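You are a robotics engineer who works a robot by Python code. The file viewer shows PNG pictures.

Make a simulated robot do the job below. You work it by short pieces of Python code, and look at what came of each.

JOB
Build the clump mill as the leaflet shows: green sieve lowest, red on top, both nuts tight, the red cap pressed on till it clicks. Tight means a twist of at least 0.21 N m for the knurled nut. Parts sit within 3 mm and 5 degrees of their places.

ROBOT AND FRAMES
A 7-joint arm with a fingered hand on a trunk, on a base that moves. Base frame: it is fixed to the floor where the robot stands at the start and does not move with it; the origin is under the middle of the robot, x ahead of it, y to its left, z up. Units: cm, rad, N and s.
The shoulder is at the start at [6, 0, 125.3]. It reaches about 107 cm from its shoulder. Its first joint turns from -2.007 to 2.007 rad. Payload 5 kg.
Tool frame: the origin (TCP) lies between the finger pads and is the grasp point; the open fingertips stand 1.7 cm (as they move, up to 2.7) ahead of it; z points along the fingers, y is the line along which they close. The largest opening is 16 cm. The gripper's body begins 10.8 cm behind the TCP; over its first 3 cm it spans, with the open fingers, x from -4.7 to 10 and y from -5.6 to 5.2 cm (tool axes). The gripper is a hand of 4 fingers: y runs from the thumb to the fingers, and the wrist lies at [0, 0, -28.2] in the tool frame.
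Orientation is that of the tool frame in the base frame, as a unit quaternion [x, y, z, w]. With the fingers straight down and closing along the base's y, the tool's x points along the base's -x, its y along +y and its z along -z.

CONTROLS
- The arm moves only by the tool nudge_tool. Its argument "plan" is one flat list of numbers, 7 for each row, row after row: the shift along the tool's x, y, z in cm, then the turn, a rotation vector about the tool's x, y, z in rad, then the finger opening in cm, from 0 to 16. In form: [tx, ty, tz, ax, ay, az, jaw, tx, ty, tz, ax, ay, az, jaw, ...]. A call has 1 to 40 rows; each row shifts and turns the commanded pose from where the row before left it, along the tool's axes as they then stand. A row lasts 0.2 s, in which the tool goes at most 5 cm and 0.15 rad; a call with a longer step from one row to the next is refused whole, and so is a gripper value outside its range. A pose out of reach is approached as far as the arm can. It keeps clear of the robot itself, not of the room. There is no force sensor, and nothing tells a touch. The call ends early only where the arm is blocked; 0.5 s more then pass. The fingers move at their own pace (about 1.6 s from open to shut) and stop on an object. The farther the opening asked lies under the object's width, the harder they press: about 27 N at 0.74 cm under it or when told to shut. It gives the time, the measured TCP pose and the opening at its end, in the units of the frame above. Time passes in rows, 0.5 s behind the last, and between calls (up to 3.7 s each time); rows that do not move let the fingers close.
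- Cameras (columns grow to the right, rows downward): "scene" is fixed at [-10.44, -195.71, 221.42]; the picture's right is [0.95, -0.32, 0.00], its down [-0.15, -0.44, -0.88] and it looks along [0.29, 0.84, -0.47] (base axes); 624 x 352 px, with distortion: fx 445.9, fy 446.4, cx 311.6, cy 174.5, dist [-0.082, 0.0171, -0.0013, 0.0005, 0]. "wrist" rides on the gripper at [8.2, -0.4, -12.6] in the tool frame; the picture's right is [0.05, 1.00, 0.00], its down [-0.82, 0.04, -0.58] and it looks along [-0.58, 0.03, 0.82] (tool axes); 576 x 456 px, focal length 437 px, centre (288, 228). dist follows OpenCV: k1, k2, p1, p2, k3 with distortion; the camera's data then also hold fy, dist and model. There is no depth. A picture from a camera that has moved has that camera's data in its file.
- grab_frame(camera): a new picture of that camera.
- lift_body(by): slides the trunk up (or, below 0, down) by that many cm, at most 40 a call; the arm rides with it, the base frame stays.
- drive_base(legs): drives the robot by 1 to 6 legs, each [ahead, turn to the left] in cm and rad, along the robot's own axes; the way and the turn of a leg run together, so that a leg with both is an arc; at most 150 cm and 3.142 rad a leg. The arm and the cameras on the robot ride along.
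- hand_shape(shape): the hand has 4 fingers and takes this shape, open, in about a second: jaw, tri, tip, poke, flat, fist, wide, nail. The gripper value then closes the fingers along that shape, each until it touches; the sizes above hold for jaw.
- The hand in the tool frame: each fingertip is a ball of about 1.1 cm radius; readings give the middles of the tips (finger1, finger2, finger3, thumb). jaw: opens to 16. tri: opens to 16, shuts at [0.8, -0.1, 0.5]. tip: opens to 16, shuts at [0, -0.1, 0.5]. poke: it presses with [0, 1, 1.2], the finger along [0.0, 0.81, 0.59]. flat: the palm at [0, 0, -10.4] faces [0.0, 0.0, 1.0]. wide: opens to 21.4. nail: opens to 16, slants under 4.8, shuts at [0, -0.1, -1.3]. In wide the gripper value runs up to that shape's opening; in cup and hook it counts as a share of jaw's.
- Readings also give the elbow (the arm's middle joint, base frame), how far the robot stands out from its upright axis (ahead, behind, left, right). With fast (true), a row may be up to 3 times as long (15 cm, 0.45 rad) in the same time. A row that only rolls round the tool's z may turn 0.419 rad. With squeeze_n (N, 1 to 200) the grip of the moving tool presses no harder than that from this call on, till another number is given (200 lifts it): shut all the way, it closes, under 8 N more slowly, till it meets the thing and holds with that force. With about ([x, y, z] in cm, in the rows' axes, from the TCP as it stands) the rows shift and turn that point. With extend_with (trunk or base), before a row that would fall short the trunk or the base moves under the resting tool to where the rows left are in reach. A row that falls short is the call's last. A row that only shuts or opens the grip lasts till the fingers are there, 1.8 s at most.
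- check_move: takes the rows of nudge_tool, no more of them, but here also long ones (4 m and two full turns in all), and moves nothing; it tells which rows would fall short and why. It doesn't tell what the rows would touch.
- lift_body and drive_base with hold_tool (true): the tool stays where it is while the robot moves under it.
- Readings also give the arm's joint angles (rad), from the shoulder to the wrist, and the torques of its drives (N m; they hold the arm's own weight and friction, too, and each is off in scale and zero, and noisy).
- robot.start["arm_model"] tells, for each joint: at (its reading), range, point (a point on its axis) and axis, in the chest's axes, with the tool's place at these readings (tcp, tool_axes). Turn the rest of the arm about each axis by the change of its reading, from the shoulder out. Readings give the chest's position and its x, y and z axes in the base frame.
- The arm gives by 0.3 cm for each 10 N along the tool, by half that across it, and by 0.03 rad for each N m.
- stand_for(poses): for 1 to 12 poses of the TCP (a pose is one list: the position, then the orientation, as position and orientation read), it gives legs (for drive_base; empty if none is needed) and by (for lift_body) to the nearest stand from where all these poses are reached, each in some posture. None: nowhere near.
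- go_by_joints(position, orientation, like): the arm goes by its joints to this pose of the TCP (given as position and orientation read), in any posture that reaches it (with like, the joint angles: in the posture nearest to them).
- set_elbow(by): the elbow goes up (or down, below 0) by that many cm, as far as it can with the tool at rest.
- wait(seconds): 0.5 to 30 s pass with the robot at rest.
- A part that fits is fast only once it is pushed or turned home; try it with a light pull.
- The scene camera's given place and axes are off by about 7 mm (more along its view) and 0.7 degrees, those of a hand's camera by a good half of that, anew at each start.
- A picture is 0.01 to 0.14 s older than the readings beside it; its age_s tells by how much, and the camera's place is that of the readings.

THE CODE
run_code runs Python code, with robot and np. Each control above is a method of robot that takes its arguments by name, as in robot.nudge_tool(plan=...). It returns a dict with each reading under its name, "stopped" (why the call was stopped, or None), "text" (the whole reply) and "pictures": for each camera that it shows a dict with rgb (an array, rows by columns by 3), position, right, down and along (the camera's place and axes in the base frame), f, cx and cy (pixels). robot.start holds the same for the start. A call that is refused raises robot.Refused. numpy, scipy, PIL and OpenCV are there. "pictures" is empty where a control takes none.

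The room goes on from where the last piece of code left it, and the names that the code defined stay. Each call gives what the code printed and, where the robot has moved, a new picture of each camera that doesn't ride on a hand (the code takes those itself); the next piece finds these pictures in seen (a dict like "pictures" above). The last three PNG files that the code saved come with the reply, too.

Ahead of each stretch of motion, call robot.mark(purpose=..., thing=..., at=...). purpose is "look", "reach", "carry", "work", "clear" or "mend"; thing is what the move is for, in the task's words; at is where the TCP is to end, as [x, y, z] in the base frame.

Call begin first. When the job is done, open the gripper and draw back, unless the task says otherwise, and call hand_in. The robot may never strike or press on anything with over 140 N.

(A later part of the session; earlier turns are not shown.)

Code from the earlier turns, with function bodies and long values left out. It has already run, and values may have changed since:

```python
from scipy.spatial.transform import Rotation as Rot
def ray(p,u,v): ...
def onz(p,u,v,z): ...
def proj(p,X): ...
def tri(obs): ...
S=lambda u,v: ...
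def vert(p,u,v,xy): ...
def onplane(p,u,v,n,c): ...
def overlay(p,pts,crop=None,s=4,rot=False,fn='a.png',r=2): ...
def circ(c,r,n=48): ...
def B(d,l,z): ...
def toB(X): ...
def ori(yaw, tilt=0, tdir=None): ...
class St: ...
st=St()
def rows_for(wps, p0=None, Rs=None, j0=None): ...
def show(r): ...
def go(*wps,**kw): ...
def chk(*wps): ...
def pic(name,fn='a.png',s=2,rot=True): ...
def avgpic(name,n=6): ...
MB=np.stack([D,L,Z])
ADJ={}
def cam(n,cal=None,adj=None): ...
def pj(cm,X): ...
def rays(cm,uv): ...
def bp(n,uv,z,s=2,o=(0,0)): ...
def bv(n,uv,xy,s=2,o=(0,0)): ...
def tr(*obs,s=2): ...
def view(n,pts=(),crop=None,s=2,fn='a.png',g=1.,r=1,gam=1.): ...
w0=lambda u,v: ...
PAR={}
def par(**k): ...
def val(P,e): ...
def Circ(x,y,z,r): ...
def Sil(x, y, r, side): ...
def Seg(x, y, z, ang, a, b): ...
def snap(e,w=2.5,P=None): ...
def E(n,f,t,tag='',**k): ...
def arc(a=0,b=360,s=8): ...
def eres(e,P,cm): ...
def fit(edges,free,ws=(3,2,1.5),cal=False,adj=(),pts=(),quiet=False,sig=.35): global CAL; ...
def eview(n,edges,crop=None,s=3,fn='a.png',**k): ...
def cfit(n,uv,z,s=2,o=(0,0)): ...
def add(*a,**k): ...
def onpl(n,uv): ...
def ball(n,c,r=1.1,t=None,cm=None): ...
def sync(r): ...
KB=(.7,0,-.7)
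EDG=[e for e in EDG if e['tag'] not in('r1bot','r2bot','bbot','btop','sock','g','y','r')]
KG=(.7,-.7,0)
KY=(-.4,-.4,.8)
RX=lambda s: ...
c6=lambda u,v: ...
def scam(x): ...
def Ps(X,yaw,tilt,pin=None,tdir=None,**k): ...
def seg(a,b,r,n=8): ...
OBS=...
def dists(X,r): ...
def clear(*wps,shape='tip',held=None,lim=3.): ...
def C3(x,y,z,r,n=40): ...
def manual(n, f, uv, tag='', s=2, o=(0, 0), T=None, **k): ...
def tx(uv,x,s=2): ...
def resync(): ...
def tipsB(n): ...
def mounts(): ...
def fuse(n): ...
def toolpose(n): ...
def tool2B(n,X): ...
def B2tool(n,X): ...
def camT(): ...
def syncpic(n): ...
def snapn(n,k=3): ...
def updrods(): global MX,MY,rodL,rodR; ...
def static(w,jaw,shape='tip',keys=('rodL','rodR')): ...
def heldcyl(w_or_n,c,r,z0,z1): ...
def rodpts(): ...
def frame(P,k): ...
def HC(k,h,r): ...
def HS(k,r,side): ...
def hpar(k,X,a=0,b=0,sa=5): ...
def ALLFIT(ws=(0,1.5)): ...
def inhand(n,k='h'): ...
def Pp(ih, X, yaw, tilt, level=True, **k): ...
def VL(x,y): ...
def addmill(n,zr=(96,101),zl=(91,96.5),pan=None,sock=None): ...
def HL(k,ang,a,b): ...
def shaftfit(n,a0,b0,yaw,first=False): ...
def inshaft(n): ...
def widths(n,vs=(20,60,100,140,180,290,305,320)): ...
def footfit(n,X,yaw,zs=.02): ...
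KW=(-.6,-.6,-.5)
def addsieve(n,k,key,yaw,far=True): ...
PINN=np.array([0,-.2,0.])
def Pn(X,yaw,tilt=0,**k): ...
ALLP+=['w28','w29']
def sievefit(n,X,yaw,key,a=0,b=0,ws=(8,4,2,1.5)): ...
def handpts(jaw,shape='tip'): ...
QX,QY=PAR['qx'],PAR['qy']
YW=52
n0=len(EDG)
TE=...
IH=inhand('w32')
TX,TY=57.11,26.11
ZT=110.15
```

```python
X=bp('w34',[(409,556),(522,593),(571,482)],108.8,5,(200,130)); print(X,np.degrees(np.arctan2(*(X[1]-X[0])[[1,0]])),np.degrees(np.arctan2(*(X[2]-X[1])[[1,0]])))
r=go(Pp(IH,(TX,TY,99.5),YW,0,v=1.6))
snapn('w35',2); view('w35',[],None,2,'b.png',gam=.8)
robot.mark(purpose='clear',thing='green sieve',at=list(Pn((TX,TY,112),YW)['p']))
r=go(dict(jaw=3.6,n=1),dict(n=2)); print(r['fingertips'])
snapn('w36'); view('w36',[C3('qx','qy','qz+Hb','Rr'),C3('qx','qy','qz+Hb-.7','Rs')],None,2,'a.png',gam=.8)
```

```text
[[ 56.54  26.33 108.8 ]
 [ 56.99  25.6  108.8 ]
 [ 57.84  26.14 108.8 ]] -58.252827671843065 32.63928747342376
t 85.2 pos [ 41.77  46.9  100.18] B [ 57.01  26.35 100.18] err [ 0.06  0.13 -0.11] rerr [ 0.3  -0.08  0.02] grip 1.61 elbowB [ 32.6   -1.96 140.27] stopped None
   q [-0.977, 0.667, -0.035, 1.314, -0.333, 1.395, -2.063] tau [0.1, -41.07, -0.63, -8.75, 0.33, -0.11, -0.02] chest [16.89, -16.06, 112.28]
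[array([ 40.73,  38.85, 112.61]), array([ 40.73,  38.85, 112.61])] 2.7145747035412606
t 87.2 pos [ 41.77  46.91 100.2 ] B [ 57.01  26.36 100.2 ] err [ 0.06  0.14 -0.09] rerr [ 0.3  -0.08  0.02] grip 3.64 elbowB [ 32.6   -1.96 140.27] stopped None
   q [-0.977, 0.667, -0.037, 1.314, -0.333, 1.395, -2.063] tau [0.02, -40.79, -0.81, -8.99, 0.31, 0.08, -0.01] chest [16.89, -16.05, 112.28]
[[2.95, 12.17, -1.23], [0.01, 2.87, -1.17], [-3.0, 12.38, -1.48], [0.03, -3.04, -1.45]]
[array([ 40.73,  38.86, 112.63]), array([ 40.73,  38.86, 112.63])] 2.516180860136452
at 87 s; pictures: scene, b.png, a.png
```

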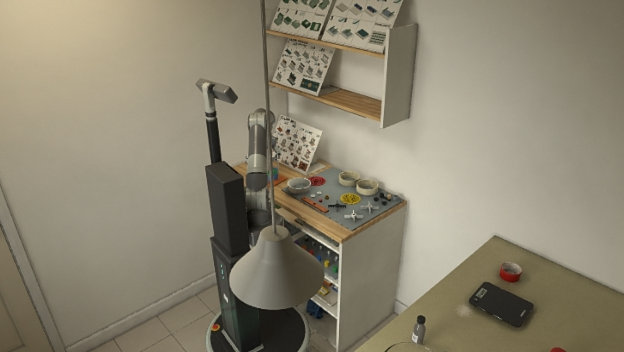

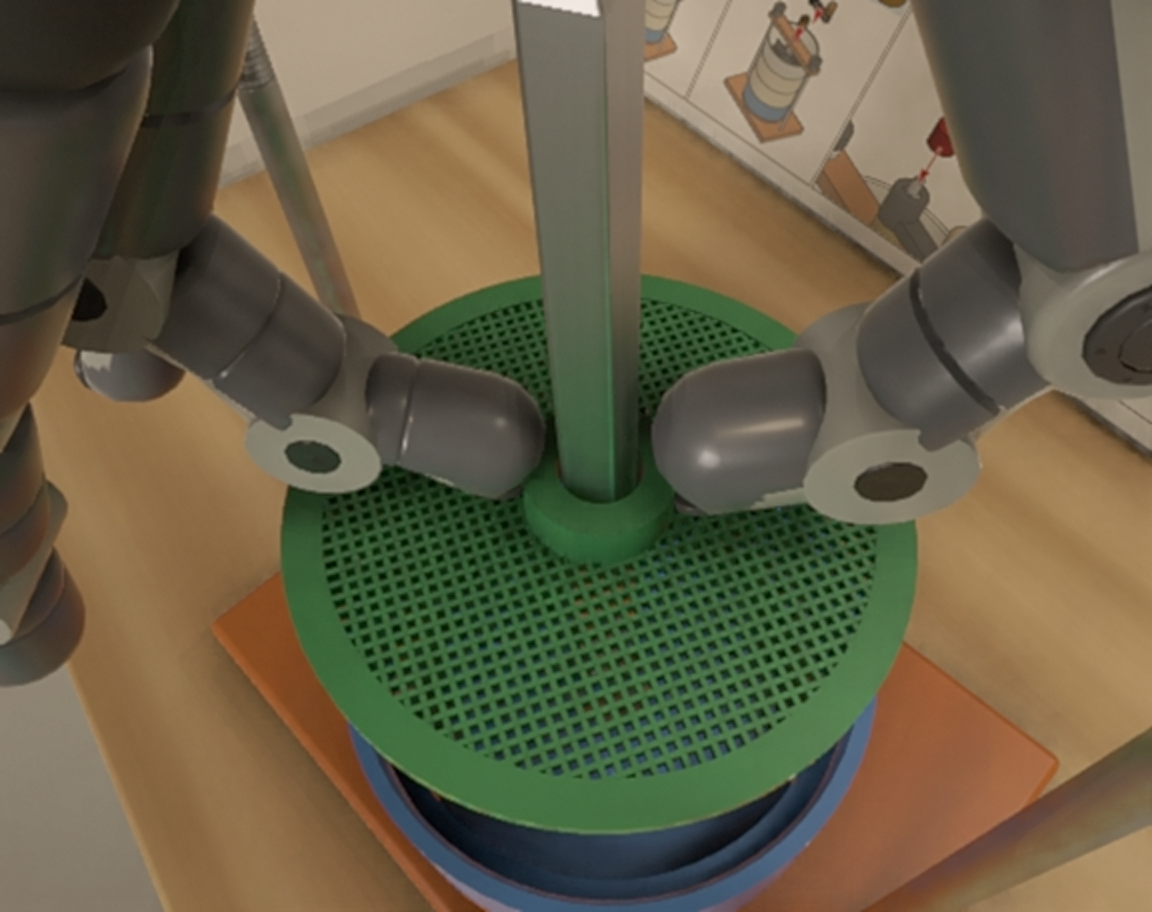

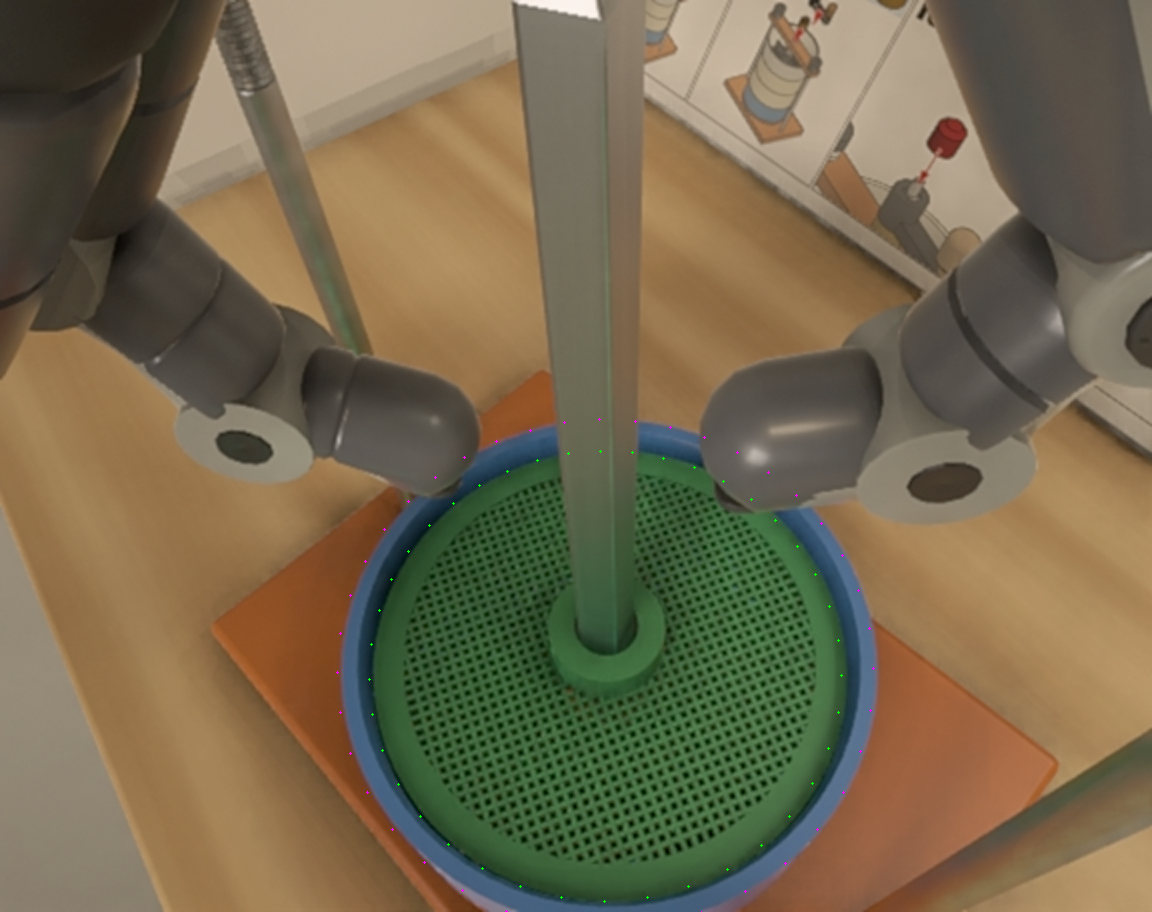

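```python
n0=len(EDG)
for sd in(1,-1): add('w36',Sil(*RX(-1),'rrod',sd),np.arange(96.5,103.5,.5),'rod'); add('w36',Sil(*RX(1),'rrod',sd),np.arange(103.5,106.5,.3),'rod')
add('w36',Circ('qx','qy','qz+Hb','Rr'),np.r_[arc(-65,10,5),arc(105,175,5)],'ptop',key=KB)
add('w36',Seg('mx','my','zp','ma',(4,'pw'),('pl','pw')),np.linspace(.1,.9,8),'pl');add('w36',Seg('mx','my','zp','ma',('-pl','-pw'),('-pl',-1)),np.linspace(.1,.9,8),'pl')
fit(EDG[n0:],'',ws=(5,2,1.5),adj=['w36']); ALLP.append('w36')
fr=hpar('h',[QX,QY,92.3])
HE=[E('w36',HC('h','ts','Rs'),np.r_[arc(-70,10,5),arc(100,170,5),arc(30,40,5),arc(65,80,5)],'rim',key=(0,-.7,.7)),E('w36',HC('h','Hh','Rh'),arc(52+100,52+260,10),'hub',key=(-.5,-.6,-.5),thr=1.5)]
fit(HE,fr,ws=(4,2,1.5)); print('pan top',PAR['qz']+PAR['Hb'])
R2=bp('w0',(1151-765,911-692),90.55); R1=bp('w0',(1151-712,911-565),90.55); print(R1,R2)
OBS['shaft']=('v',TX,TY,110.15,.55); OBS['ring2']=('v',PAR['r2x'],PAR['r2y'],93.05,6.42)
def Pr(X,yaw,roll,**k): return Ps(X,yaw,roll,pin=PINN,tdir=yaw+90,**k)
W=[Pn((TX,TY,111.5),YW,v=3.5,jaw=4.2),Pn((58,6,112),38),Pn((66,-28,101),8),Pr((R2[0]-.5,R2[1],93.2),0,3,v=3.5)]
clear(*W,shape='nail')
robot.mark(purpose='reach',thing='white rotor',at=list(Pn((R2[0],R2[1],89.1),0)['p']))
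r=go(*W); print(r['fingertips'])
snapn('w37'); view('w37',[C3('yx','yy','zm+ts','Rs'),circ(R2,1.4,16),C3('n1x','n1y','zm+Hn','Rn',16),C3('n2x','n2y','zm+Hn','Rn',16)],gam=.9)
```

```text
w36/rod:13/14,0.07 w36/rod:1/10,0.19 w36/rod:14/14,0.07 w36/rod:0/10,0.00 w36/ptop:27/31,0.08 w36/pl:8/8,0.05 w36/pl:8/8,0.10
hx=57.120(0.01) hy=26.093(0.01) hz=92.568(0.02) ha=0.197(0.15) hb=0.441(0.15)
w36/rim:36/39,0.11 w36/hub:17/17,0.13
pan top 93.35028140050505
[ 63.78 -41.3   90.55] [ 76.6  -41.08  90.55]
23 rows, reach 68.6 {'shaft': (1.2, 2)} every row is in reach

t 92.3 pos [86.29 -7.09 92.91] B [ 76.31 -40.91  92.91] err [ 0.19  0.06 -0.3 ] rerr [0.21 0.35 0.18] grip 4.02 elbowB [ 44.81 -25.67 136.93] stopped None
   q [-0.051, 0.782, -0.408, 1.372, 0.024, 1.281, -2.482] tau [-0.6, -40.37, -4.23, -7.72, 0.37, 0.16, -0.02] chest [16.89, -16.22, 112.26]
[[2.99, 12.45, -1.46], [-0.03, 3.09, -1.13], [-3.0, 12.38, -1.48], [-0.05, -3.37, -1.38]]
[array([ 79.48, -11.41, 105.48]), array([ 79.48, -11.41, 105.48])] 3.164895021117609
at 92 s; pictures: scene, a.png
```

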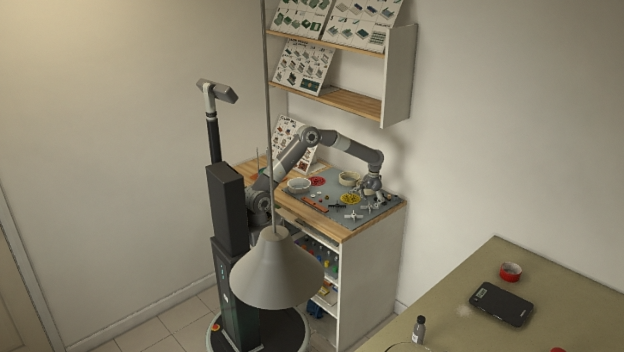

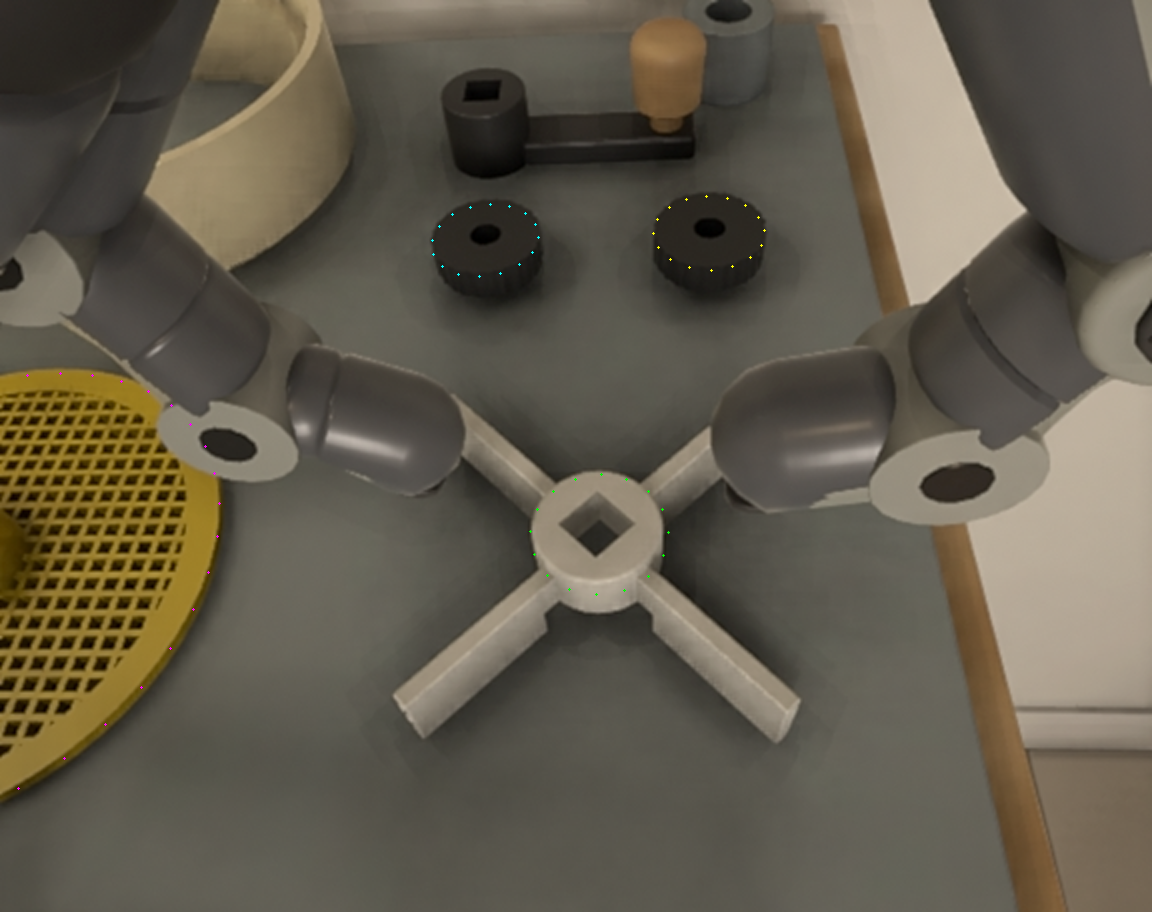

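```python
def HSeg(k,a,b,rot=0):
    def f(P,t,C):
        c,R=frame(P,k); h=np.radians(P[k+'w']+rot); A=np.array([val(P,e) for e in a]);Bb=np.array([val(P,e) for e in b]); q=A+(Bb-A)*t[:,None]
        return c+np.stack([q[:,0]*np.cos(h)-q[:,1]*np.sin(h),q[:,0]*np.sin(h)+q[:,1]*np.cos(h),q[:,2]],1)@R.T
    return f
def rotoredges(n,k,yaw,blades=(2,3),dark=False,hub=True,far=()):
    # k+'w' is the heading of blade 0; blades go round by 90 deg; yaw is the view's heading
    s=-1 if dark else 1; K=tuple(s*np.array([-.6,-.6,-.5])); Kn=tuple(-np.array(K)); es=[]; T=np.linspace(.15,.85,6)
    for i in range(4): es.append(E(n,HSeg(k,('wh','-wh',0),('wh','wh',0),90*i),T,'sq',key=(.6,.6,.5),thr=1.5))
    if hub: es+=[E(n,HC(k,0,'Rt'),arc(yaw-28,yaw+28,8),'hubfar',key=K),E(n,HC(k,'-ht','Rt'),arc(yaw+155,yaw+205,8),'hubbot',key=K)]
    C=cam(n)[0]; c=frame(PAR,k)[0]
    for i in tuple(blades)+tuple(far):
        h=np.radians(PAR[k+'w']+90*i); side=np.sign((c-C)[:2]@[-np.sin(h),np.cos(h)])  # far side of the blade
        r1='Lr-.2' if i in blades else 2.6
        a,b=((r1,'tb',0),(1.8,'tb',0)) if side>0 else ((1.8,'-tb',0),(r1,'-tb',0))
        es.append(E(n,HSeg(k,a,b,90*i),np.linspace(0,1,10),'bt',key=K))
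        if i in blades:
            a,b=((2.4,'-tb','-Hrot'),(r1,'-tb','-Hrot')) if side>0 else ((r1,'tb','-Hrot'),(2.4,'tb','-Hrot'))
            if not dark: es.append(E(n,HSeg(k,a,b,90*i),np.linspace(0,1,10),'bb',key=K))
    return es
for z in(90.5,90.8,91.1): print(z,cfit('w37',[(531,530),(598,471),(664,525),(598,582)],z),bp('w37',[(560,526),(598,491),(634,523),(596,557)],z).mean(0),bp('w0',(1151-765,911-692),z), bp('w37',[(394,697),(799,702)],z).ravel())
par(Rt=1.36,wh=(.55,.05),ht=(1.,.3),tb=(.18,.05),Lr=5.3,Hrot=1.8)
hpar('A',[76.55,-41.05,90.85],sa=.01); par(Aw=45)
es=rotoredges('w37','A',0,blades=(1,2),far=(0,3))
for e in es: snap(e,3)
fit(es,'Ax Ay Az Aw Rt wh ht tb Hrot',ws=(5,3,2)); eview('w37',es,(180,190,420,390),4,'a.png')
```

```text
90.5 [ 76.81 -41.04   1.34] [ 76.82 -41.04  90.5 ] [ 76.67 -41.09  90.5 ] [ 73.09 -37.42  90.5   73.17 -44.76  90.5 ]
90.8 [ 76.63 -41.06   1.32] [ 76.64 -41.06  90.8 ] [ 76.29 -41.06  90.8 ] [ 72.99 -37.51  90.8   73.06 -44.71  90.8 ]
91.1 [ 76.45 -41.08   1.29] [ 76.46 -41.08  91.1 ] [ 75.91 -41.02  91.1 ] [ 72.88 -37.6   91.1   72.96 -44.65  91.1 ]
Ax=76.517(0.68) Ay=-41.067(0.08) Az=91.024(1.14) Aw=45.528(0.04) Rt=1.264(0.10) wh=0.534(0.04) ht=1.421(0.11) tb=0.065(0.01) Hrot=2.399(0.18)
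w37/sq:6/6,0.14 w37/sq:6/6,0.09 w37/sq:6/6,0.24 w37/sq:6/6,0.05 w37/hubfar:8/8,0.09 w37/hubbot:7/7,0.06 w37/bt:9/10,0.44 w37/bb:9/10,0.23 w37/bt:9/10,0.29 w37/bb:9/10,0.27 w37/bt:10/10,0.09 w37/bt:10/10,0.10
at 92 s; pictures: a.png
```

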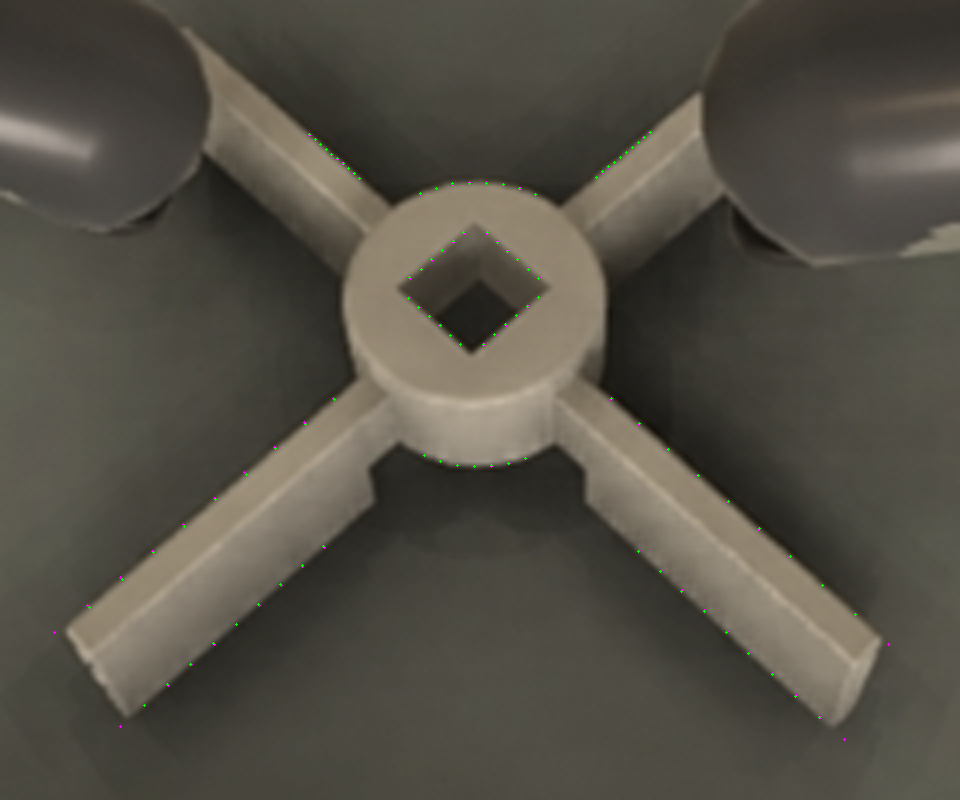

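```python
def rotoredges(n,k,yaw,blades=(2,3),dark=False,hub=True,far=(),sq=True):
    s=-1 if dark else 1; K=tuple(s*np.array([-.6,-.6,-.5])); es=[]; T=np.linspace(.15,.85,6)
    if sq:
        for i in range(4): es.append(E(n,HSeg(k,('wh','-wh',0),('wh','wh',0),90*i),T,'sq',key=None if dark else (.6,.6,.5),thr=1.2))
    if hub: es+=[E(n,HC(k,0,'Rt'),arc(yaw-28,yaw+28,8),'hubfar',key=K),E(n,HC(k,'-ht','Rt'),arc(yaw+155,yaw+205,8),'hubbot',key=K)]
    C=cam(n)[0]; c=frame(PAR,k)[0]
    for i in tuple(blades)+tuple(far):
        h=np.radians(PAR[k+'w']+90*i); side=np.sign((c-C)[:2]@[-np.sin(h),np.cos(h)])
        r1='Lr-.2' if i in blades else 2.6
        a,b=((r1,'tb','-db'),(1.8,'tb','-db')) if side>0 else ((1.8,'-tb','-db'),(r1,'-tb','-db'))
        es.append(E(n,HSeg(k,a,b,90*i),np.linspace(0,1,10),'bt',key=K))
        if i in blades and not dark:
            a,b=((2.4,'-tb','-Hrot'),(r1,'-tb','-Hrot')) if side>0 else ((r1,'tb','-Hrot'),(2.4,'tb','-Hrot'))
            es.append(E(n,HSeg(k,a,b,90*i),np.linspace(0,1,10),'bb',key=K))
    return es
par(db=(.2,.1),tb=(.2,.04),Lr=5.05,Hrot=2.2,ht=(1.3,.3)); PAR['Az']=91.2;PAR['Ax']=76.42
n0=len(EDG)
add('w37',Circ('yx','yy','zm+ts','Rs'),np.r_[arc(-25,5,5),arc(-140,-75,5)],'y',key=KY)
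for k in('n1','n2'): add('w37',Circ(k+'x',k+'y','zm+Hn','rn'),arc(0,330,30),'nh'); add('w37',Circ(k+'x',k+'y','zm+Hn','Rn'),arc(-70,70,10),'n')
add('w37',Circ('r2x','r2y','zm+hf','Rr'),arc(200,260,5),'r2bot',key=(-.6,-.6,-.4)); add('w37',Circ('cx_','cy_','zm','Rc_'),arc(130,230,10),'cb');add('w37',Circ('cx_','cy_','zm+Hc','Rc_'),arc(-70,70,10),'ct')
fit(EDG[n0:],'',ws=(4,2,1.5),adj=['w37']); ALLP.append('w37'); ALLFIT((1.5,)); print(ADJ['w37'][:3],{k:round(PAR[k],2) for k in 'n1x n1y n2x n2y Hn Rn rn cx_ cy_ Hc'.split()})
es=rotoredges('w37','A',0,blades=(1,2),far=(0,3))
for it in range(3):
    PAR['Az']=PAR['zm']+PAR['Hrot']; fit(es,'Ax Ay Aw Rt wh ht tb db Hrot',ws=(3,2),quiet=it<2)
print(PAR['Az']); eview('w37',es,(180,190,420,390),4,'a.png')
```

```text
w37/y:20/21,0.37 w37/nh:12/12,0.40 w37/n:15/15,0.43 w37/nh:12/12,0.28 w37/n:15/15,0.15 w37/r2bot:10/13,0.54 w37/cb:11/11,0.74 w37/ct:15/15,0.26
CAL [-0.17  0.24 -0.72] [ 0.06 -0.17  0.59] {'zm': 89.02, 'zp': 89.15, 'zr': 89.87, 'zrod': 107.21, 'mx': 57.12, 'my': 26.2, 'ma': -80.69, 'hs': 8.61}
[-0.11  0.03  0.04] {'n1x': 86.13, 'n1y': -37.64, 'n2x': 86.21, 'n2y': -43.69, 'Hn': 1.04, 'Rn': 1.46, 'rn': 0.4, 'cx_': 91.24, 'cy_': -37.2, 'Hc': 2.05}
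Ax=76.399(0.00) Ay=-41.002(0.00) Aw=45.402(0.04) Rt=1.247(0.01) wh=0.529(0.00) ht=1.431(0.03) tb=0.181(0.02) db=0.287(0.04) Hrot=2.064(0.05)
w37/sq:6/6,0.06 w37/sq:6/6,0.08 w37/sq:6/6,0.11 w37/sq:6/6,0.04 w37/hubfar:8/8,0.06 w37/hubbot:7/7,0.05 w37/bt:10/10,0.06 w37/bb:10/10,0.03 w37/bt:10/10,0.06 w37/bb:10/10,0.03 w37/bt:10/10,0.05 w37/bt:10/10,0.06
91.08247589120994
at 92 s; pictures: a.png
```

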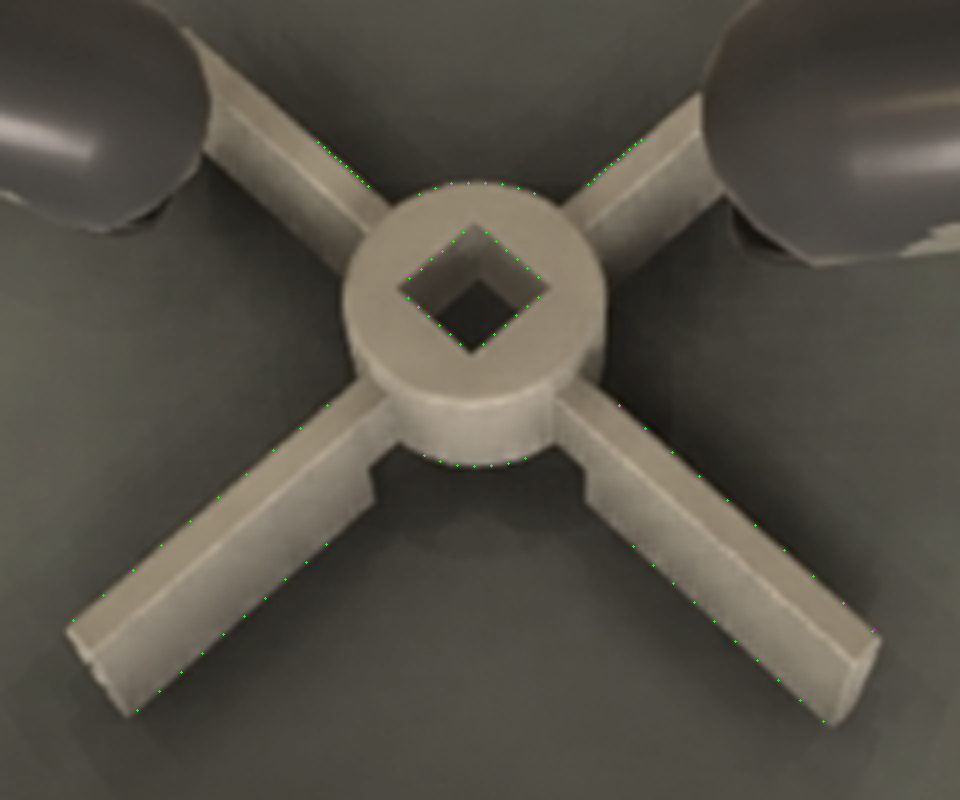

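```python
AX,AY=PAR['Ax'],PAR['Ay']
syncpic('w37')
r=go(Pr((AX,AY,91.8),0,3,v=1,blend=.5),Pr((AX,AY,89.35),0,3,v=.8,jaw=3.8)); print(r['fingertips'])
snapn('w38'); es=rotoredges('w38','A',0,blades=(1,2)); fit(es,'',ws=(6,3,1.5),adj=['w38'])
print('hub in tool',B2tool('w38',[AX,AY,PAR['Az']-.6]),tipsB('w38')); eview('w38',es,None,2,'a.png')
```

```text
t 93.5 pos [86.24 -6.85 89.38] B [ 76.36 -40.67  89.38] err [-0.09  0.1   0.02] rerr [-0.04 -0.17  0.29] grip 3.83 elbowB [ 45.55 -25.87 136.25] stopped None
   q [-0.047, 0.815, -0.387, 1.405, 0.065, 1.187, -2.457] tau [0.71, -41.08, -3.95, -8.43, 0.35, 0.03, 0.0] chest [16.93, -16.14, 112.25]
[[2.99, 12.45, -1.46], [0.07, 2.94, -1.24], [-3.0, 12.38, -1.48], [0.02, -3.15, -1.39]]
[array([ 79.23, -11.23, 101.83]), array([ 79.23, -11.23, 101.83])] 3.6243273838531516

w38/sq:6/6,0.25 w38/sq:6/6,0.22 w38/sq:6/6,0.11 w38/sq:6/6,0.13 w38/hubfar:8/8,0.13 w38/hubbot:7/7,0.37 w38/bt:10/10,0.09 w38/bb:10/10,0.03 w38/bt:10/10,0.06 w38/bb:10/10,0.04
hub in tool [-0.07 -0.33 -1.03] [[ 73.31 -28.27  91.58]
 [ 76.25 -37.75  90.86]
 [ 79.3  -28.33  91.61]
 [ 76.31 -43.84  90.69]]
at 94 s; pictures: scene, a.png
```

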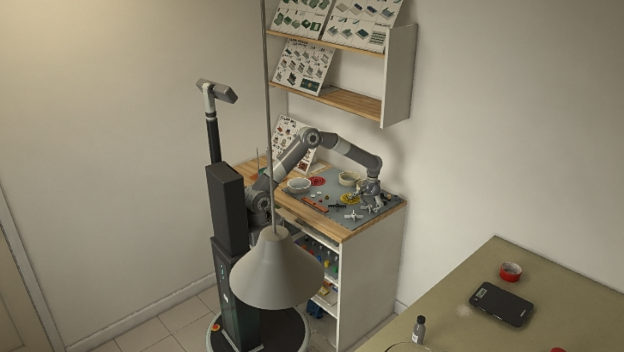

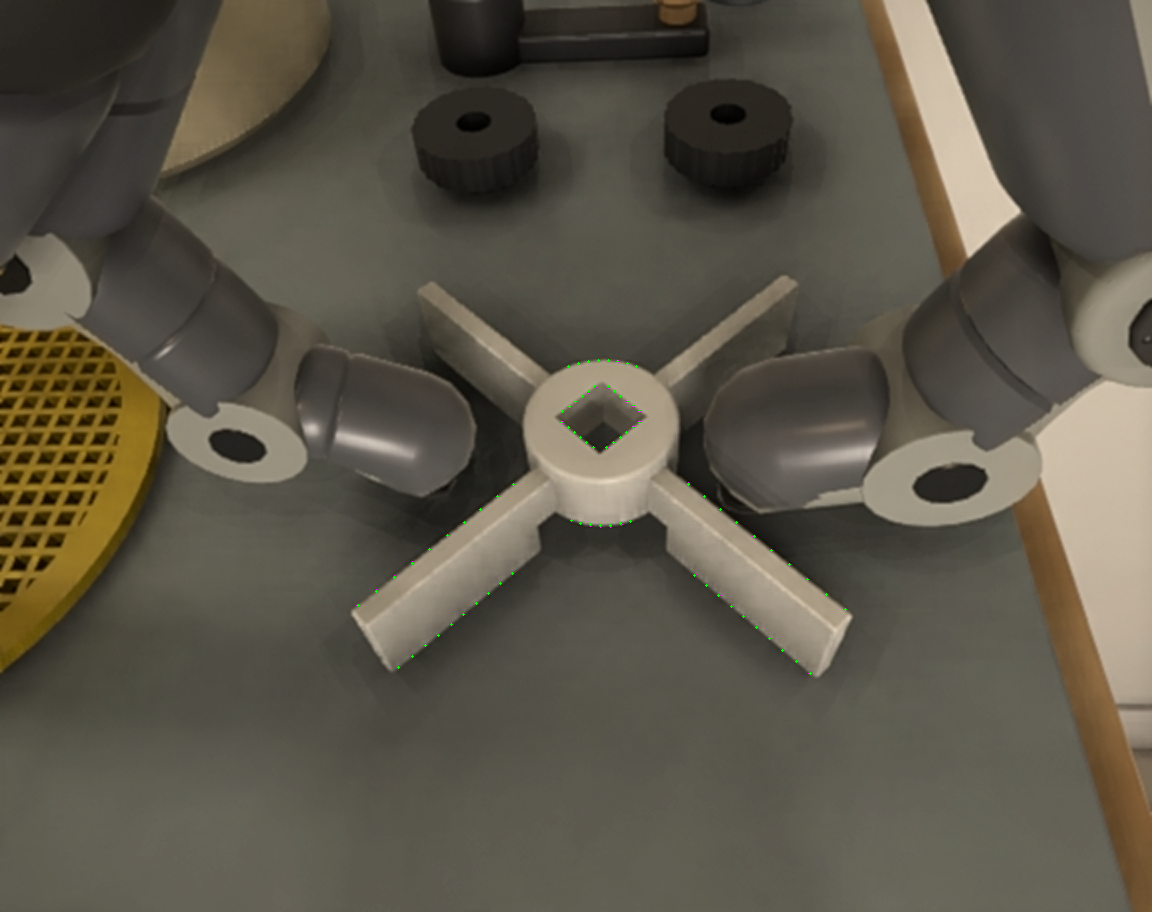

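```python
def rows_go(rows,**kw):
    r=robot.nudge_tool(plan=[float(x) for x in np.array(rows).ravel()],**kw)
    for w in rows: st.p=st.p+st.R.apply(w[:3]); st.R=st.R*Rot.from_rotvec(w[3:6]); st.jaw=w[6]
    if r['stopped']: print(r['text'])
    show(r); return r
def grasp_lift(shiftB,lift,sq,v=.8):
    s=st.R.inv().apply(B(*shiftB)); up=st.R.inv().apply([0,0,1.]); n=int(np.ceil(lift/v))
    rows=([[*s,0,0,0,st.jaw]] if np.linalg.norm(s)>0 else [])+[[0,0,0,0,0,0,0]]+[[*(up*lift/n),0,0,0,0]]*n
    r=rows_go(rows,squeeze_n=sq); print(r['fingertips']); return r
r=grasp_lift((.05,-.15,-.15),3.2,10)
snapn('w39')
hpar('h',tool2B('w39',[0,-.2,-1.8])); par(hw=45.4)
def rotorfit(n,yaw,dark=False,blades=(1,2),ws=(8,4,2,1.5)):
    HE=rotoredges(n,'h',yaw,blades=blades,far=tuple(i for i in range(4) if i not in blades),dark=dark)
    fit(HE[:4],'hx hy',ws=(8,4),quiet=True)
    fit(HE,'hx hy hz ha hb hw',ws=ws); return HE
HE=rotorfit('w39',0); eview('w39',HE,(150,120,450,360),3,'a.png'); print(inhand('w39'))
```

```text
t 96.0 pos [86.46 -7.04 92.4 ] B [ 76.48 -40.93  92.4 ] err [ 0.02  0.03 -0.01] rerr [-0.04 -0.17  0.29] grip 2.01 elbowB [ 44.36 -25.53 137.24] stopped None
   q [-0.045, 0.778, -0.391, 1.384, 0.023, 1.248, -2.463] tau [0.2, -40.4, -3.85, -8.66, 0.16, 0.18, -0.06] chest [16.91, -16.14, 112.25]
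[[3.04, 9.87, 0.45], [0.0, 2.01, -1.23], [-2.99, 9.7, 0.32], [0.01, -2.45, -1.3]]
[array([ 79.37, -11.39, 104.95]), array([ 79.37, -11.39, 104.95])] 1.7303659539473684
hx=76.542(0.02) hy=-41.250(0.00) hz=94.130(0.02) ha=0.160(0.22) hb=-0.416(0.10) hw=45.955(0.11)
w39/sq:6/6,0.37 w39/sq:6/6,0.10 w39/sq:6/6,0.05 w39/sq:6/6,0.47 w39/hubfar:8/8,0.06 w39/hubbot:7/7,0.29 w39/bt:10/10,0.18 w39/bb:10/10,0.08 w39/bt:10/10,0.13 w39/bb:10/10,0.11 w39/bt:10/10,0.11 w39/bt:10/10,0.11
(array([-0.06, -0.24, -1.72]), array([ 0.  ,  0.05, -1.  ]))
at 96 s; pictures: scene, a.png
```

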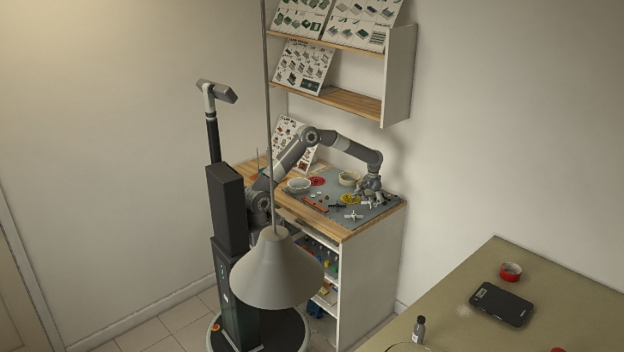

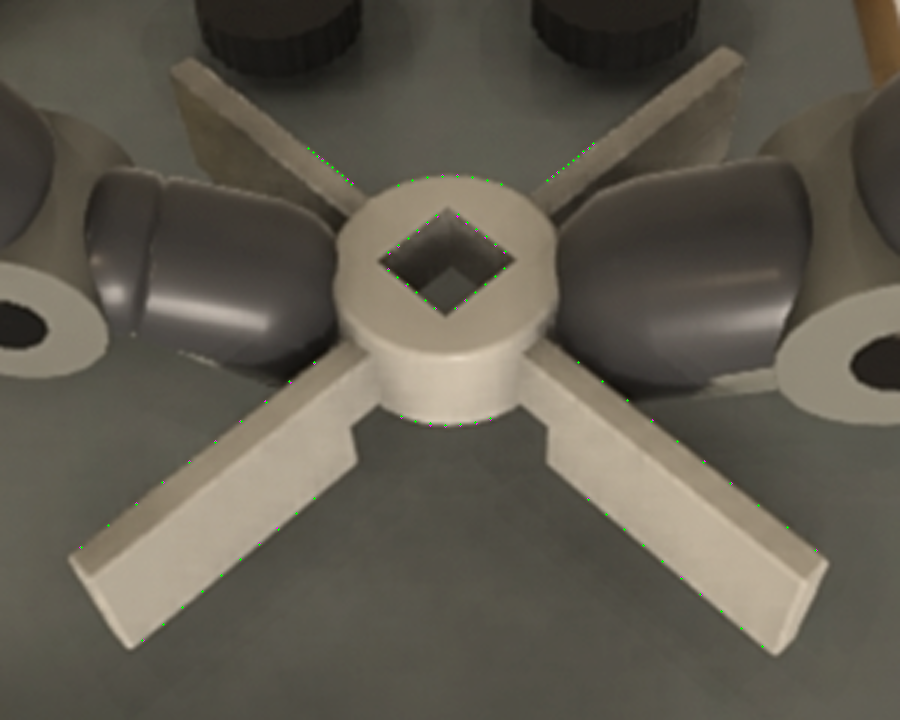

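```python
def inhandF(n,k='h'):
    c,R=frame(PAR,k); R=R@Rot.from_euler('z',PAR[k+'w'],degrees=True).as_matrix(); t,Rt=toolpose(n); return Rt.T@(c-t),Rt.T@R
def Pf(ih,X,w,**k):
    Rt=MB.T@Rot.from_euler('z',w,degrees=True).as_matrix()@ih[1].T; return dict(p=B(*X)-Rt@ih[0],R=Rot.from_matrix(Rt),**k)
def setpart(n,ih,k='h'):
    t,Rt=toolpose(n); R=Rt@ih[1]; z=R[:,2]; a,b=np.degrees([-z[1],z[0]]); hpar(k,t+Rt@ih[0],a,b); x=Rot.from_rotvec(np.radians([a,b,0])).inv().apply(R[:,0]); par(**{k+'w':np.degrees(np.arctan2(x[1],x[0]))})
IF=inhandF('w39'); SW=32.3
HP=heldcyl('w39',frame(PAR,'h')[0],5.1,PAR['hz']-2.1,PAR['hz'])
syncpic('w39'); YW=77; u=np.array([np.cos(np.radians(YW)),np.sin(np.radians(YW))]); A=np.array([TX,TY])-5.5*u
W=[Pn((74,-39,97),3,v=3),Pn((63,-20,104),25),Pn((55,5,112),62),Pf(IF,(*A,113.3),SW+90)]
clear(*W,shape='nailheld',held=HP)
robot.mark(purpose='carry',thing='white rotor',at=list(Pf(IF,(TX,TY,102),SW+90)['p']))
r=go(*W); print(r['fingertips'])
snapn('w40'); view('w40',[[[TX,TY,z] for z in np.arange(100.15,110.2,1)],rodpts(),C3('qx','qy','qz+Hb','Rr')],gam=.8)
```

```text
19 rows, reach 66.1 {'held-shaft': (1.0, 18)} every row is in reach

t 100.3 pos [ 42.56  41.24 111.5 ] B [ 55.47  20.85 111.5 ] err [-0.1   0.05 -0.1 ] rerr [ 0.03 -0.03 -0.19] grip 2.01 elbowB [ 29.57  -7.38 145.14] stopped None
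   q [-0.899, 0.459, 0.016, 1.351, -0.452, 1.621, -2.594] tau [-0.09, -34.84, 0.09, -9.18, 0.3, -0.01, -0.01] chest [16.9, -16.17, 112.29]
[[3.04, 9.87, 0.45], [0.0, 2.01, -1.23], [-3.04, 9.5, 0.35], [0.01, -2.45, -1.3]]
[array([ 44.94,  33.33, 124.04]), array([ 44.94,  33.33, 124.04])] 3.4014731562703053
at 100 s; pictures: scene, a.png
```

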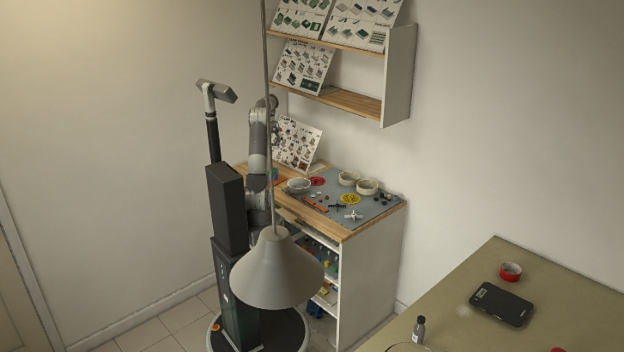

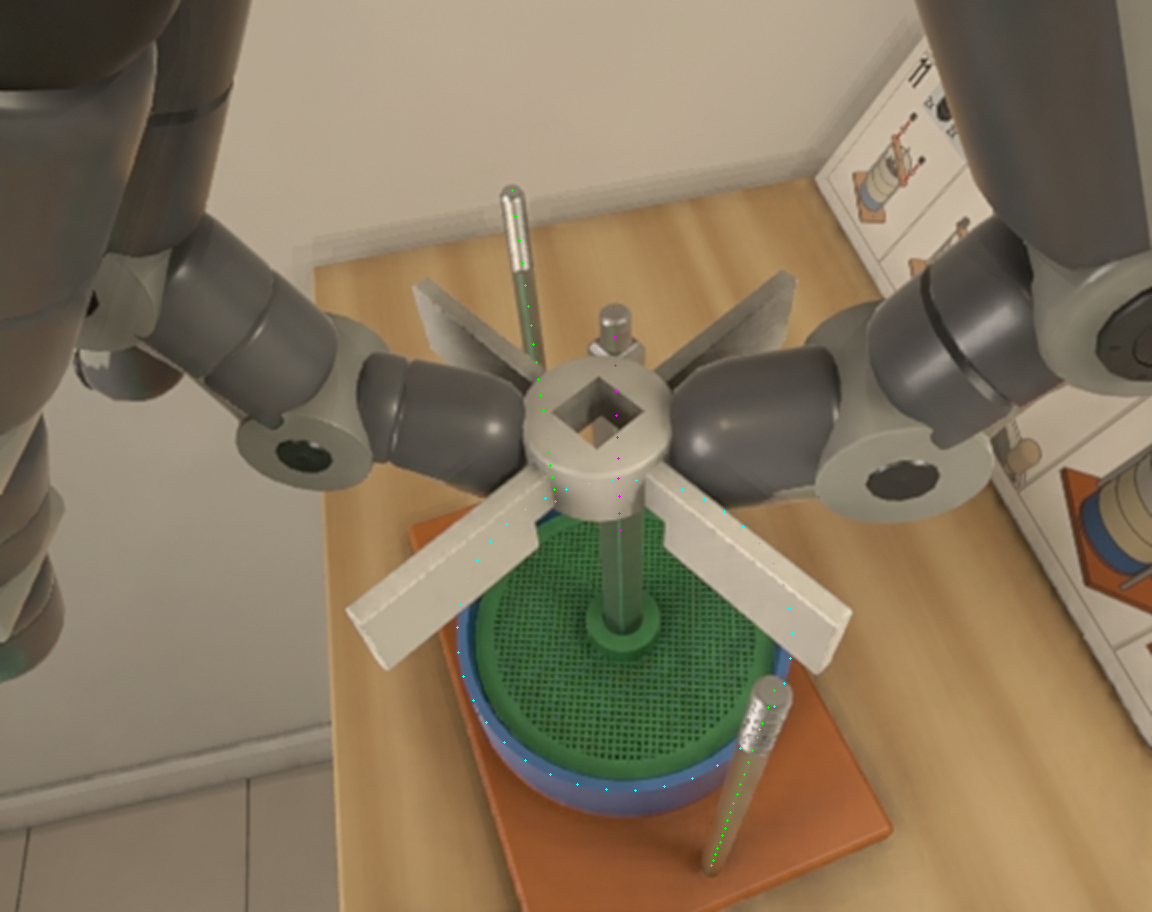

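```python
def millpose(n,es,ws=(4,2,1.5)):
    fit(es,'',ws=ws,adj=[n],quiet=True); 
    if n not in ALLP: ALLP.append(n)
    print(n,'adj',ADJ[n][:3],np.degrees(ADJ[n][3:]),' '.join(f"{e['tag']}:{len(e['tt'])},{np.median(np.abs(eres(e,PAR,cam(n)))) if len(e['tt']) else 0:.2f}" for e in es))
n='w40'; n0=len(EDG)
for sd in(1,-1): add(n,Sil(*RX(-1),'rrod',sd),np.arange(100,103.5,.4),'rodL'); add(n,Sil(*RX(1),'rrod',sd),np.arange(90,101,.8),'rodR')
add(n,Circ(*RX(-1),'zrod','rrod'),arc(30,140,20),'topL'); add(n,Circ(*RX(1),'zrod','rrod'),arc(0,130,20),'topR')
add(n,Circ('qx','qy','qz+hf','Rr'),arc(215,290,5),'pbot',key=KB)
add(n,Seg('mx','my','zp','ma',(4,'pw'),('pl','pw')),np.linspace(.1,.9,8),'pl');add(n,Seg('mx','my','zp','ma',(0,'-pw'),('pl','-pw')),np.linspace(.1,.9,8),'pl')
millpose(n,EDG[n0:])
def tipfit(n,yaw,z=110.15):
    par(tx_=(TX,.5),ty_=(TY,.5),tz_=(z,.02),rp=(.35,.02))
    TE=[E(n,Sil('tx_','ty_','rp',s),np.arange(z-.9,z-.2,.1),'ps',key=(.7,.2,-.6)) for s in(1,-1)]
    TE[0]['key']=TE[1]['key']=None
    TE+=[E(n,Circ('tx_','ty_','tz_-.04','rp-.02'),arc(yaw-70,yaw+70,14),'pt')]
    fit(TE,'tx_ ty_ tz_ rp',ws=(4,2,1.5)); return TE
TE=tipfit(n,77)
setpart(n,IF); HE=rotorfit(n,77,ws=(3,2,1.5)); IF=inhandF(n); print(IF[0])
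eview(n,TE+HE,(270,140,350,330),6,'a.png',gam=.8); eview(n,EDG,None,2,'b.png')
```

```text
w40 adj [ 0.04 -0.06  0.01] [ 0.01 -0.02 -0.03] rodL:9,0.26 rodR:12,0.41 rodL:9,0.09 rodR:13,0.10 topL:6,0.24 topR:7,0.11 pbot:16,0.11 pl:8,0.23 pl:6,0.61
tx_=57.155(0.01) ty_=26.001(0.02) tz_=110.150(0.02) rp=0.370(0.00)
w40/ps:7/8,0.18 w40/ps:8/8,0.07 w40/pt:11/11,0.07
hx=55.791(0.00) hy=20.891(0.02) hz=113.263(0.02) ha=-0.226(0.15) hb=-0.190(0.23) hw=122.067(0.14)
w40/sq:6/6,0.32 w40/sq:6/6,0.14 w40/sq:6/6,0.17 w40/sq:6/6,0.34 w40/hubfar:7/8,0.74 w40/hubbot:7/7,0.44 w40/bt:10/10,0.15 w40/bb:10/10,0.17 w40/bt:10/10,0.10 w40/bb:10/10,0.23 w40/bt:5/10,0.08 w40/bt:0/10,0.00
[-0.07 -0.24 -1.76]
at 100 s; pictures: a.png, b.png
```

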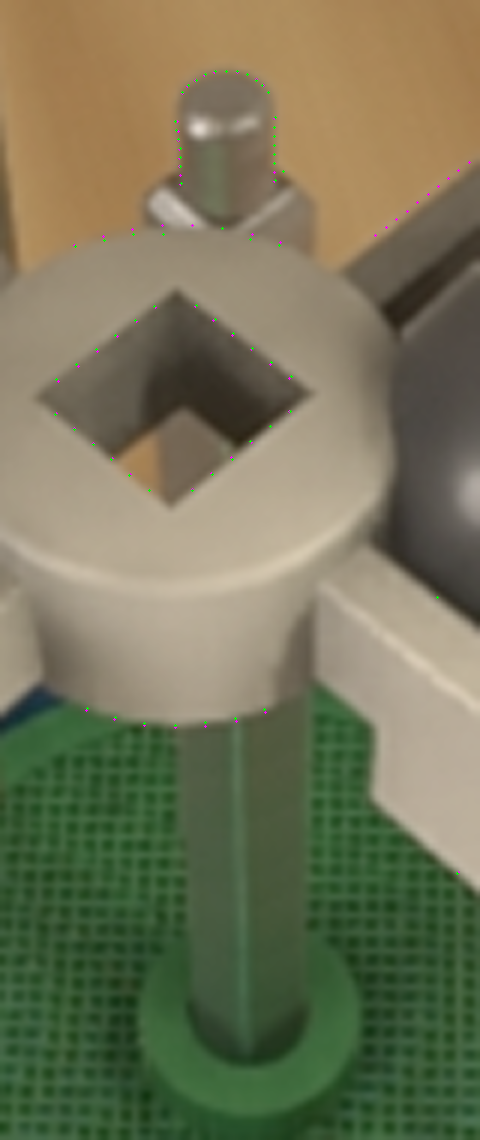

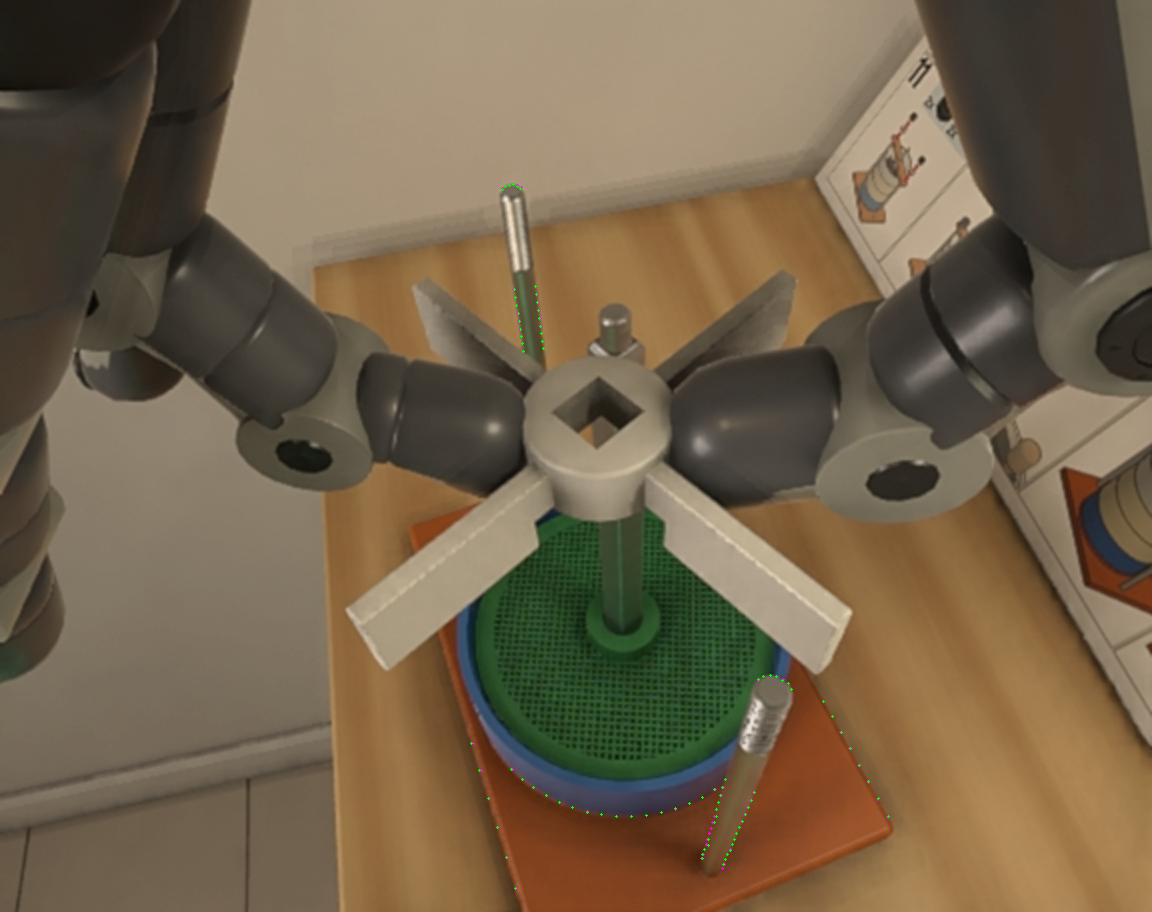

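```python
def SE(i,r='wd'):
    def f(P,t,C):
        a=np.radians(P['sw']+45+90*i); s=(t-90)/20.15; rr=val(P,r)
        return np.stack([P['sbx']+(P['stx']-P['sbx'])*s+rr*np.cos(a),P['sby']+(P['sty']-P['sby'])*s+rr*np.sin(a),t],1)
    return f
par(sw=(31,10),wd=(.68,.03),sbx=(57.13,.07),sby=(26.13,.07),stx=(57.14,.1),sty=(26.08,.1))
es=[E('w36',SE(i),np.arange(101,108.4,.4),'e%d'%i) for i in(1,2,3)]
fit(es,'sw wd sbx sby stx sty',ws=(5,3,2)); eview('w36',es,(240,0,340,230),4,'a.png',gam=.8)
view('w40',[SE(i)(PAR,np.arange(94,109,.5),None) for i in(1,2,3)],(285,240,335,330),10,'b.png',gam=.7)
```

```text
sw=28.461(0.22) wd=0.696(0.01) sbx=57.112(0.04) sby=26.105(0.06) stx=57.160(0.05) sty=26.124(0.07)
w36/e1:19/19,0.09 w36/e2:19/19,0.27 w36/e3:19/19,0.16
at 100 s; pictures: a.png, b.png
```

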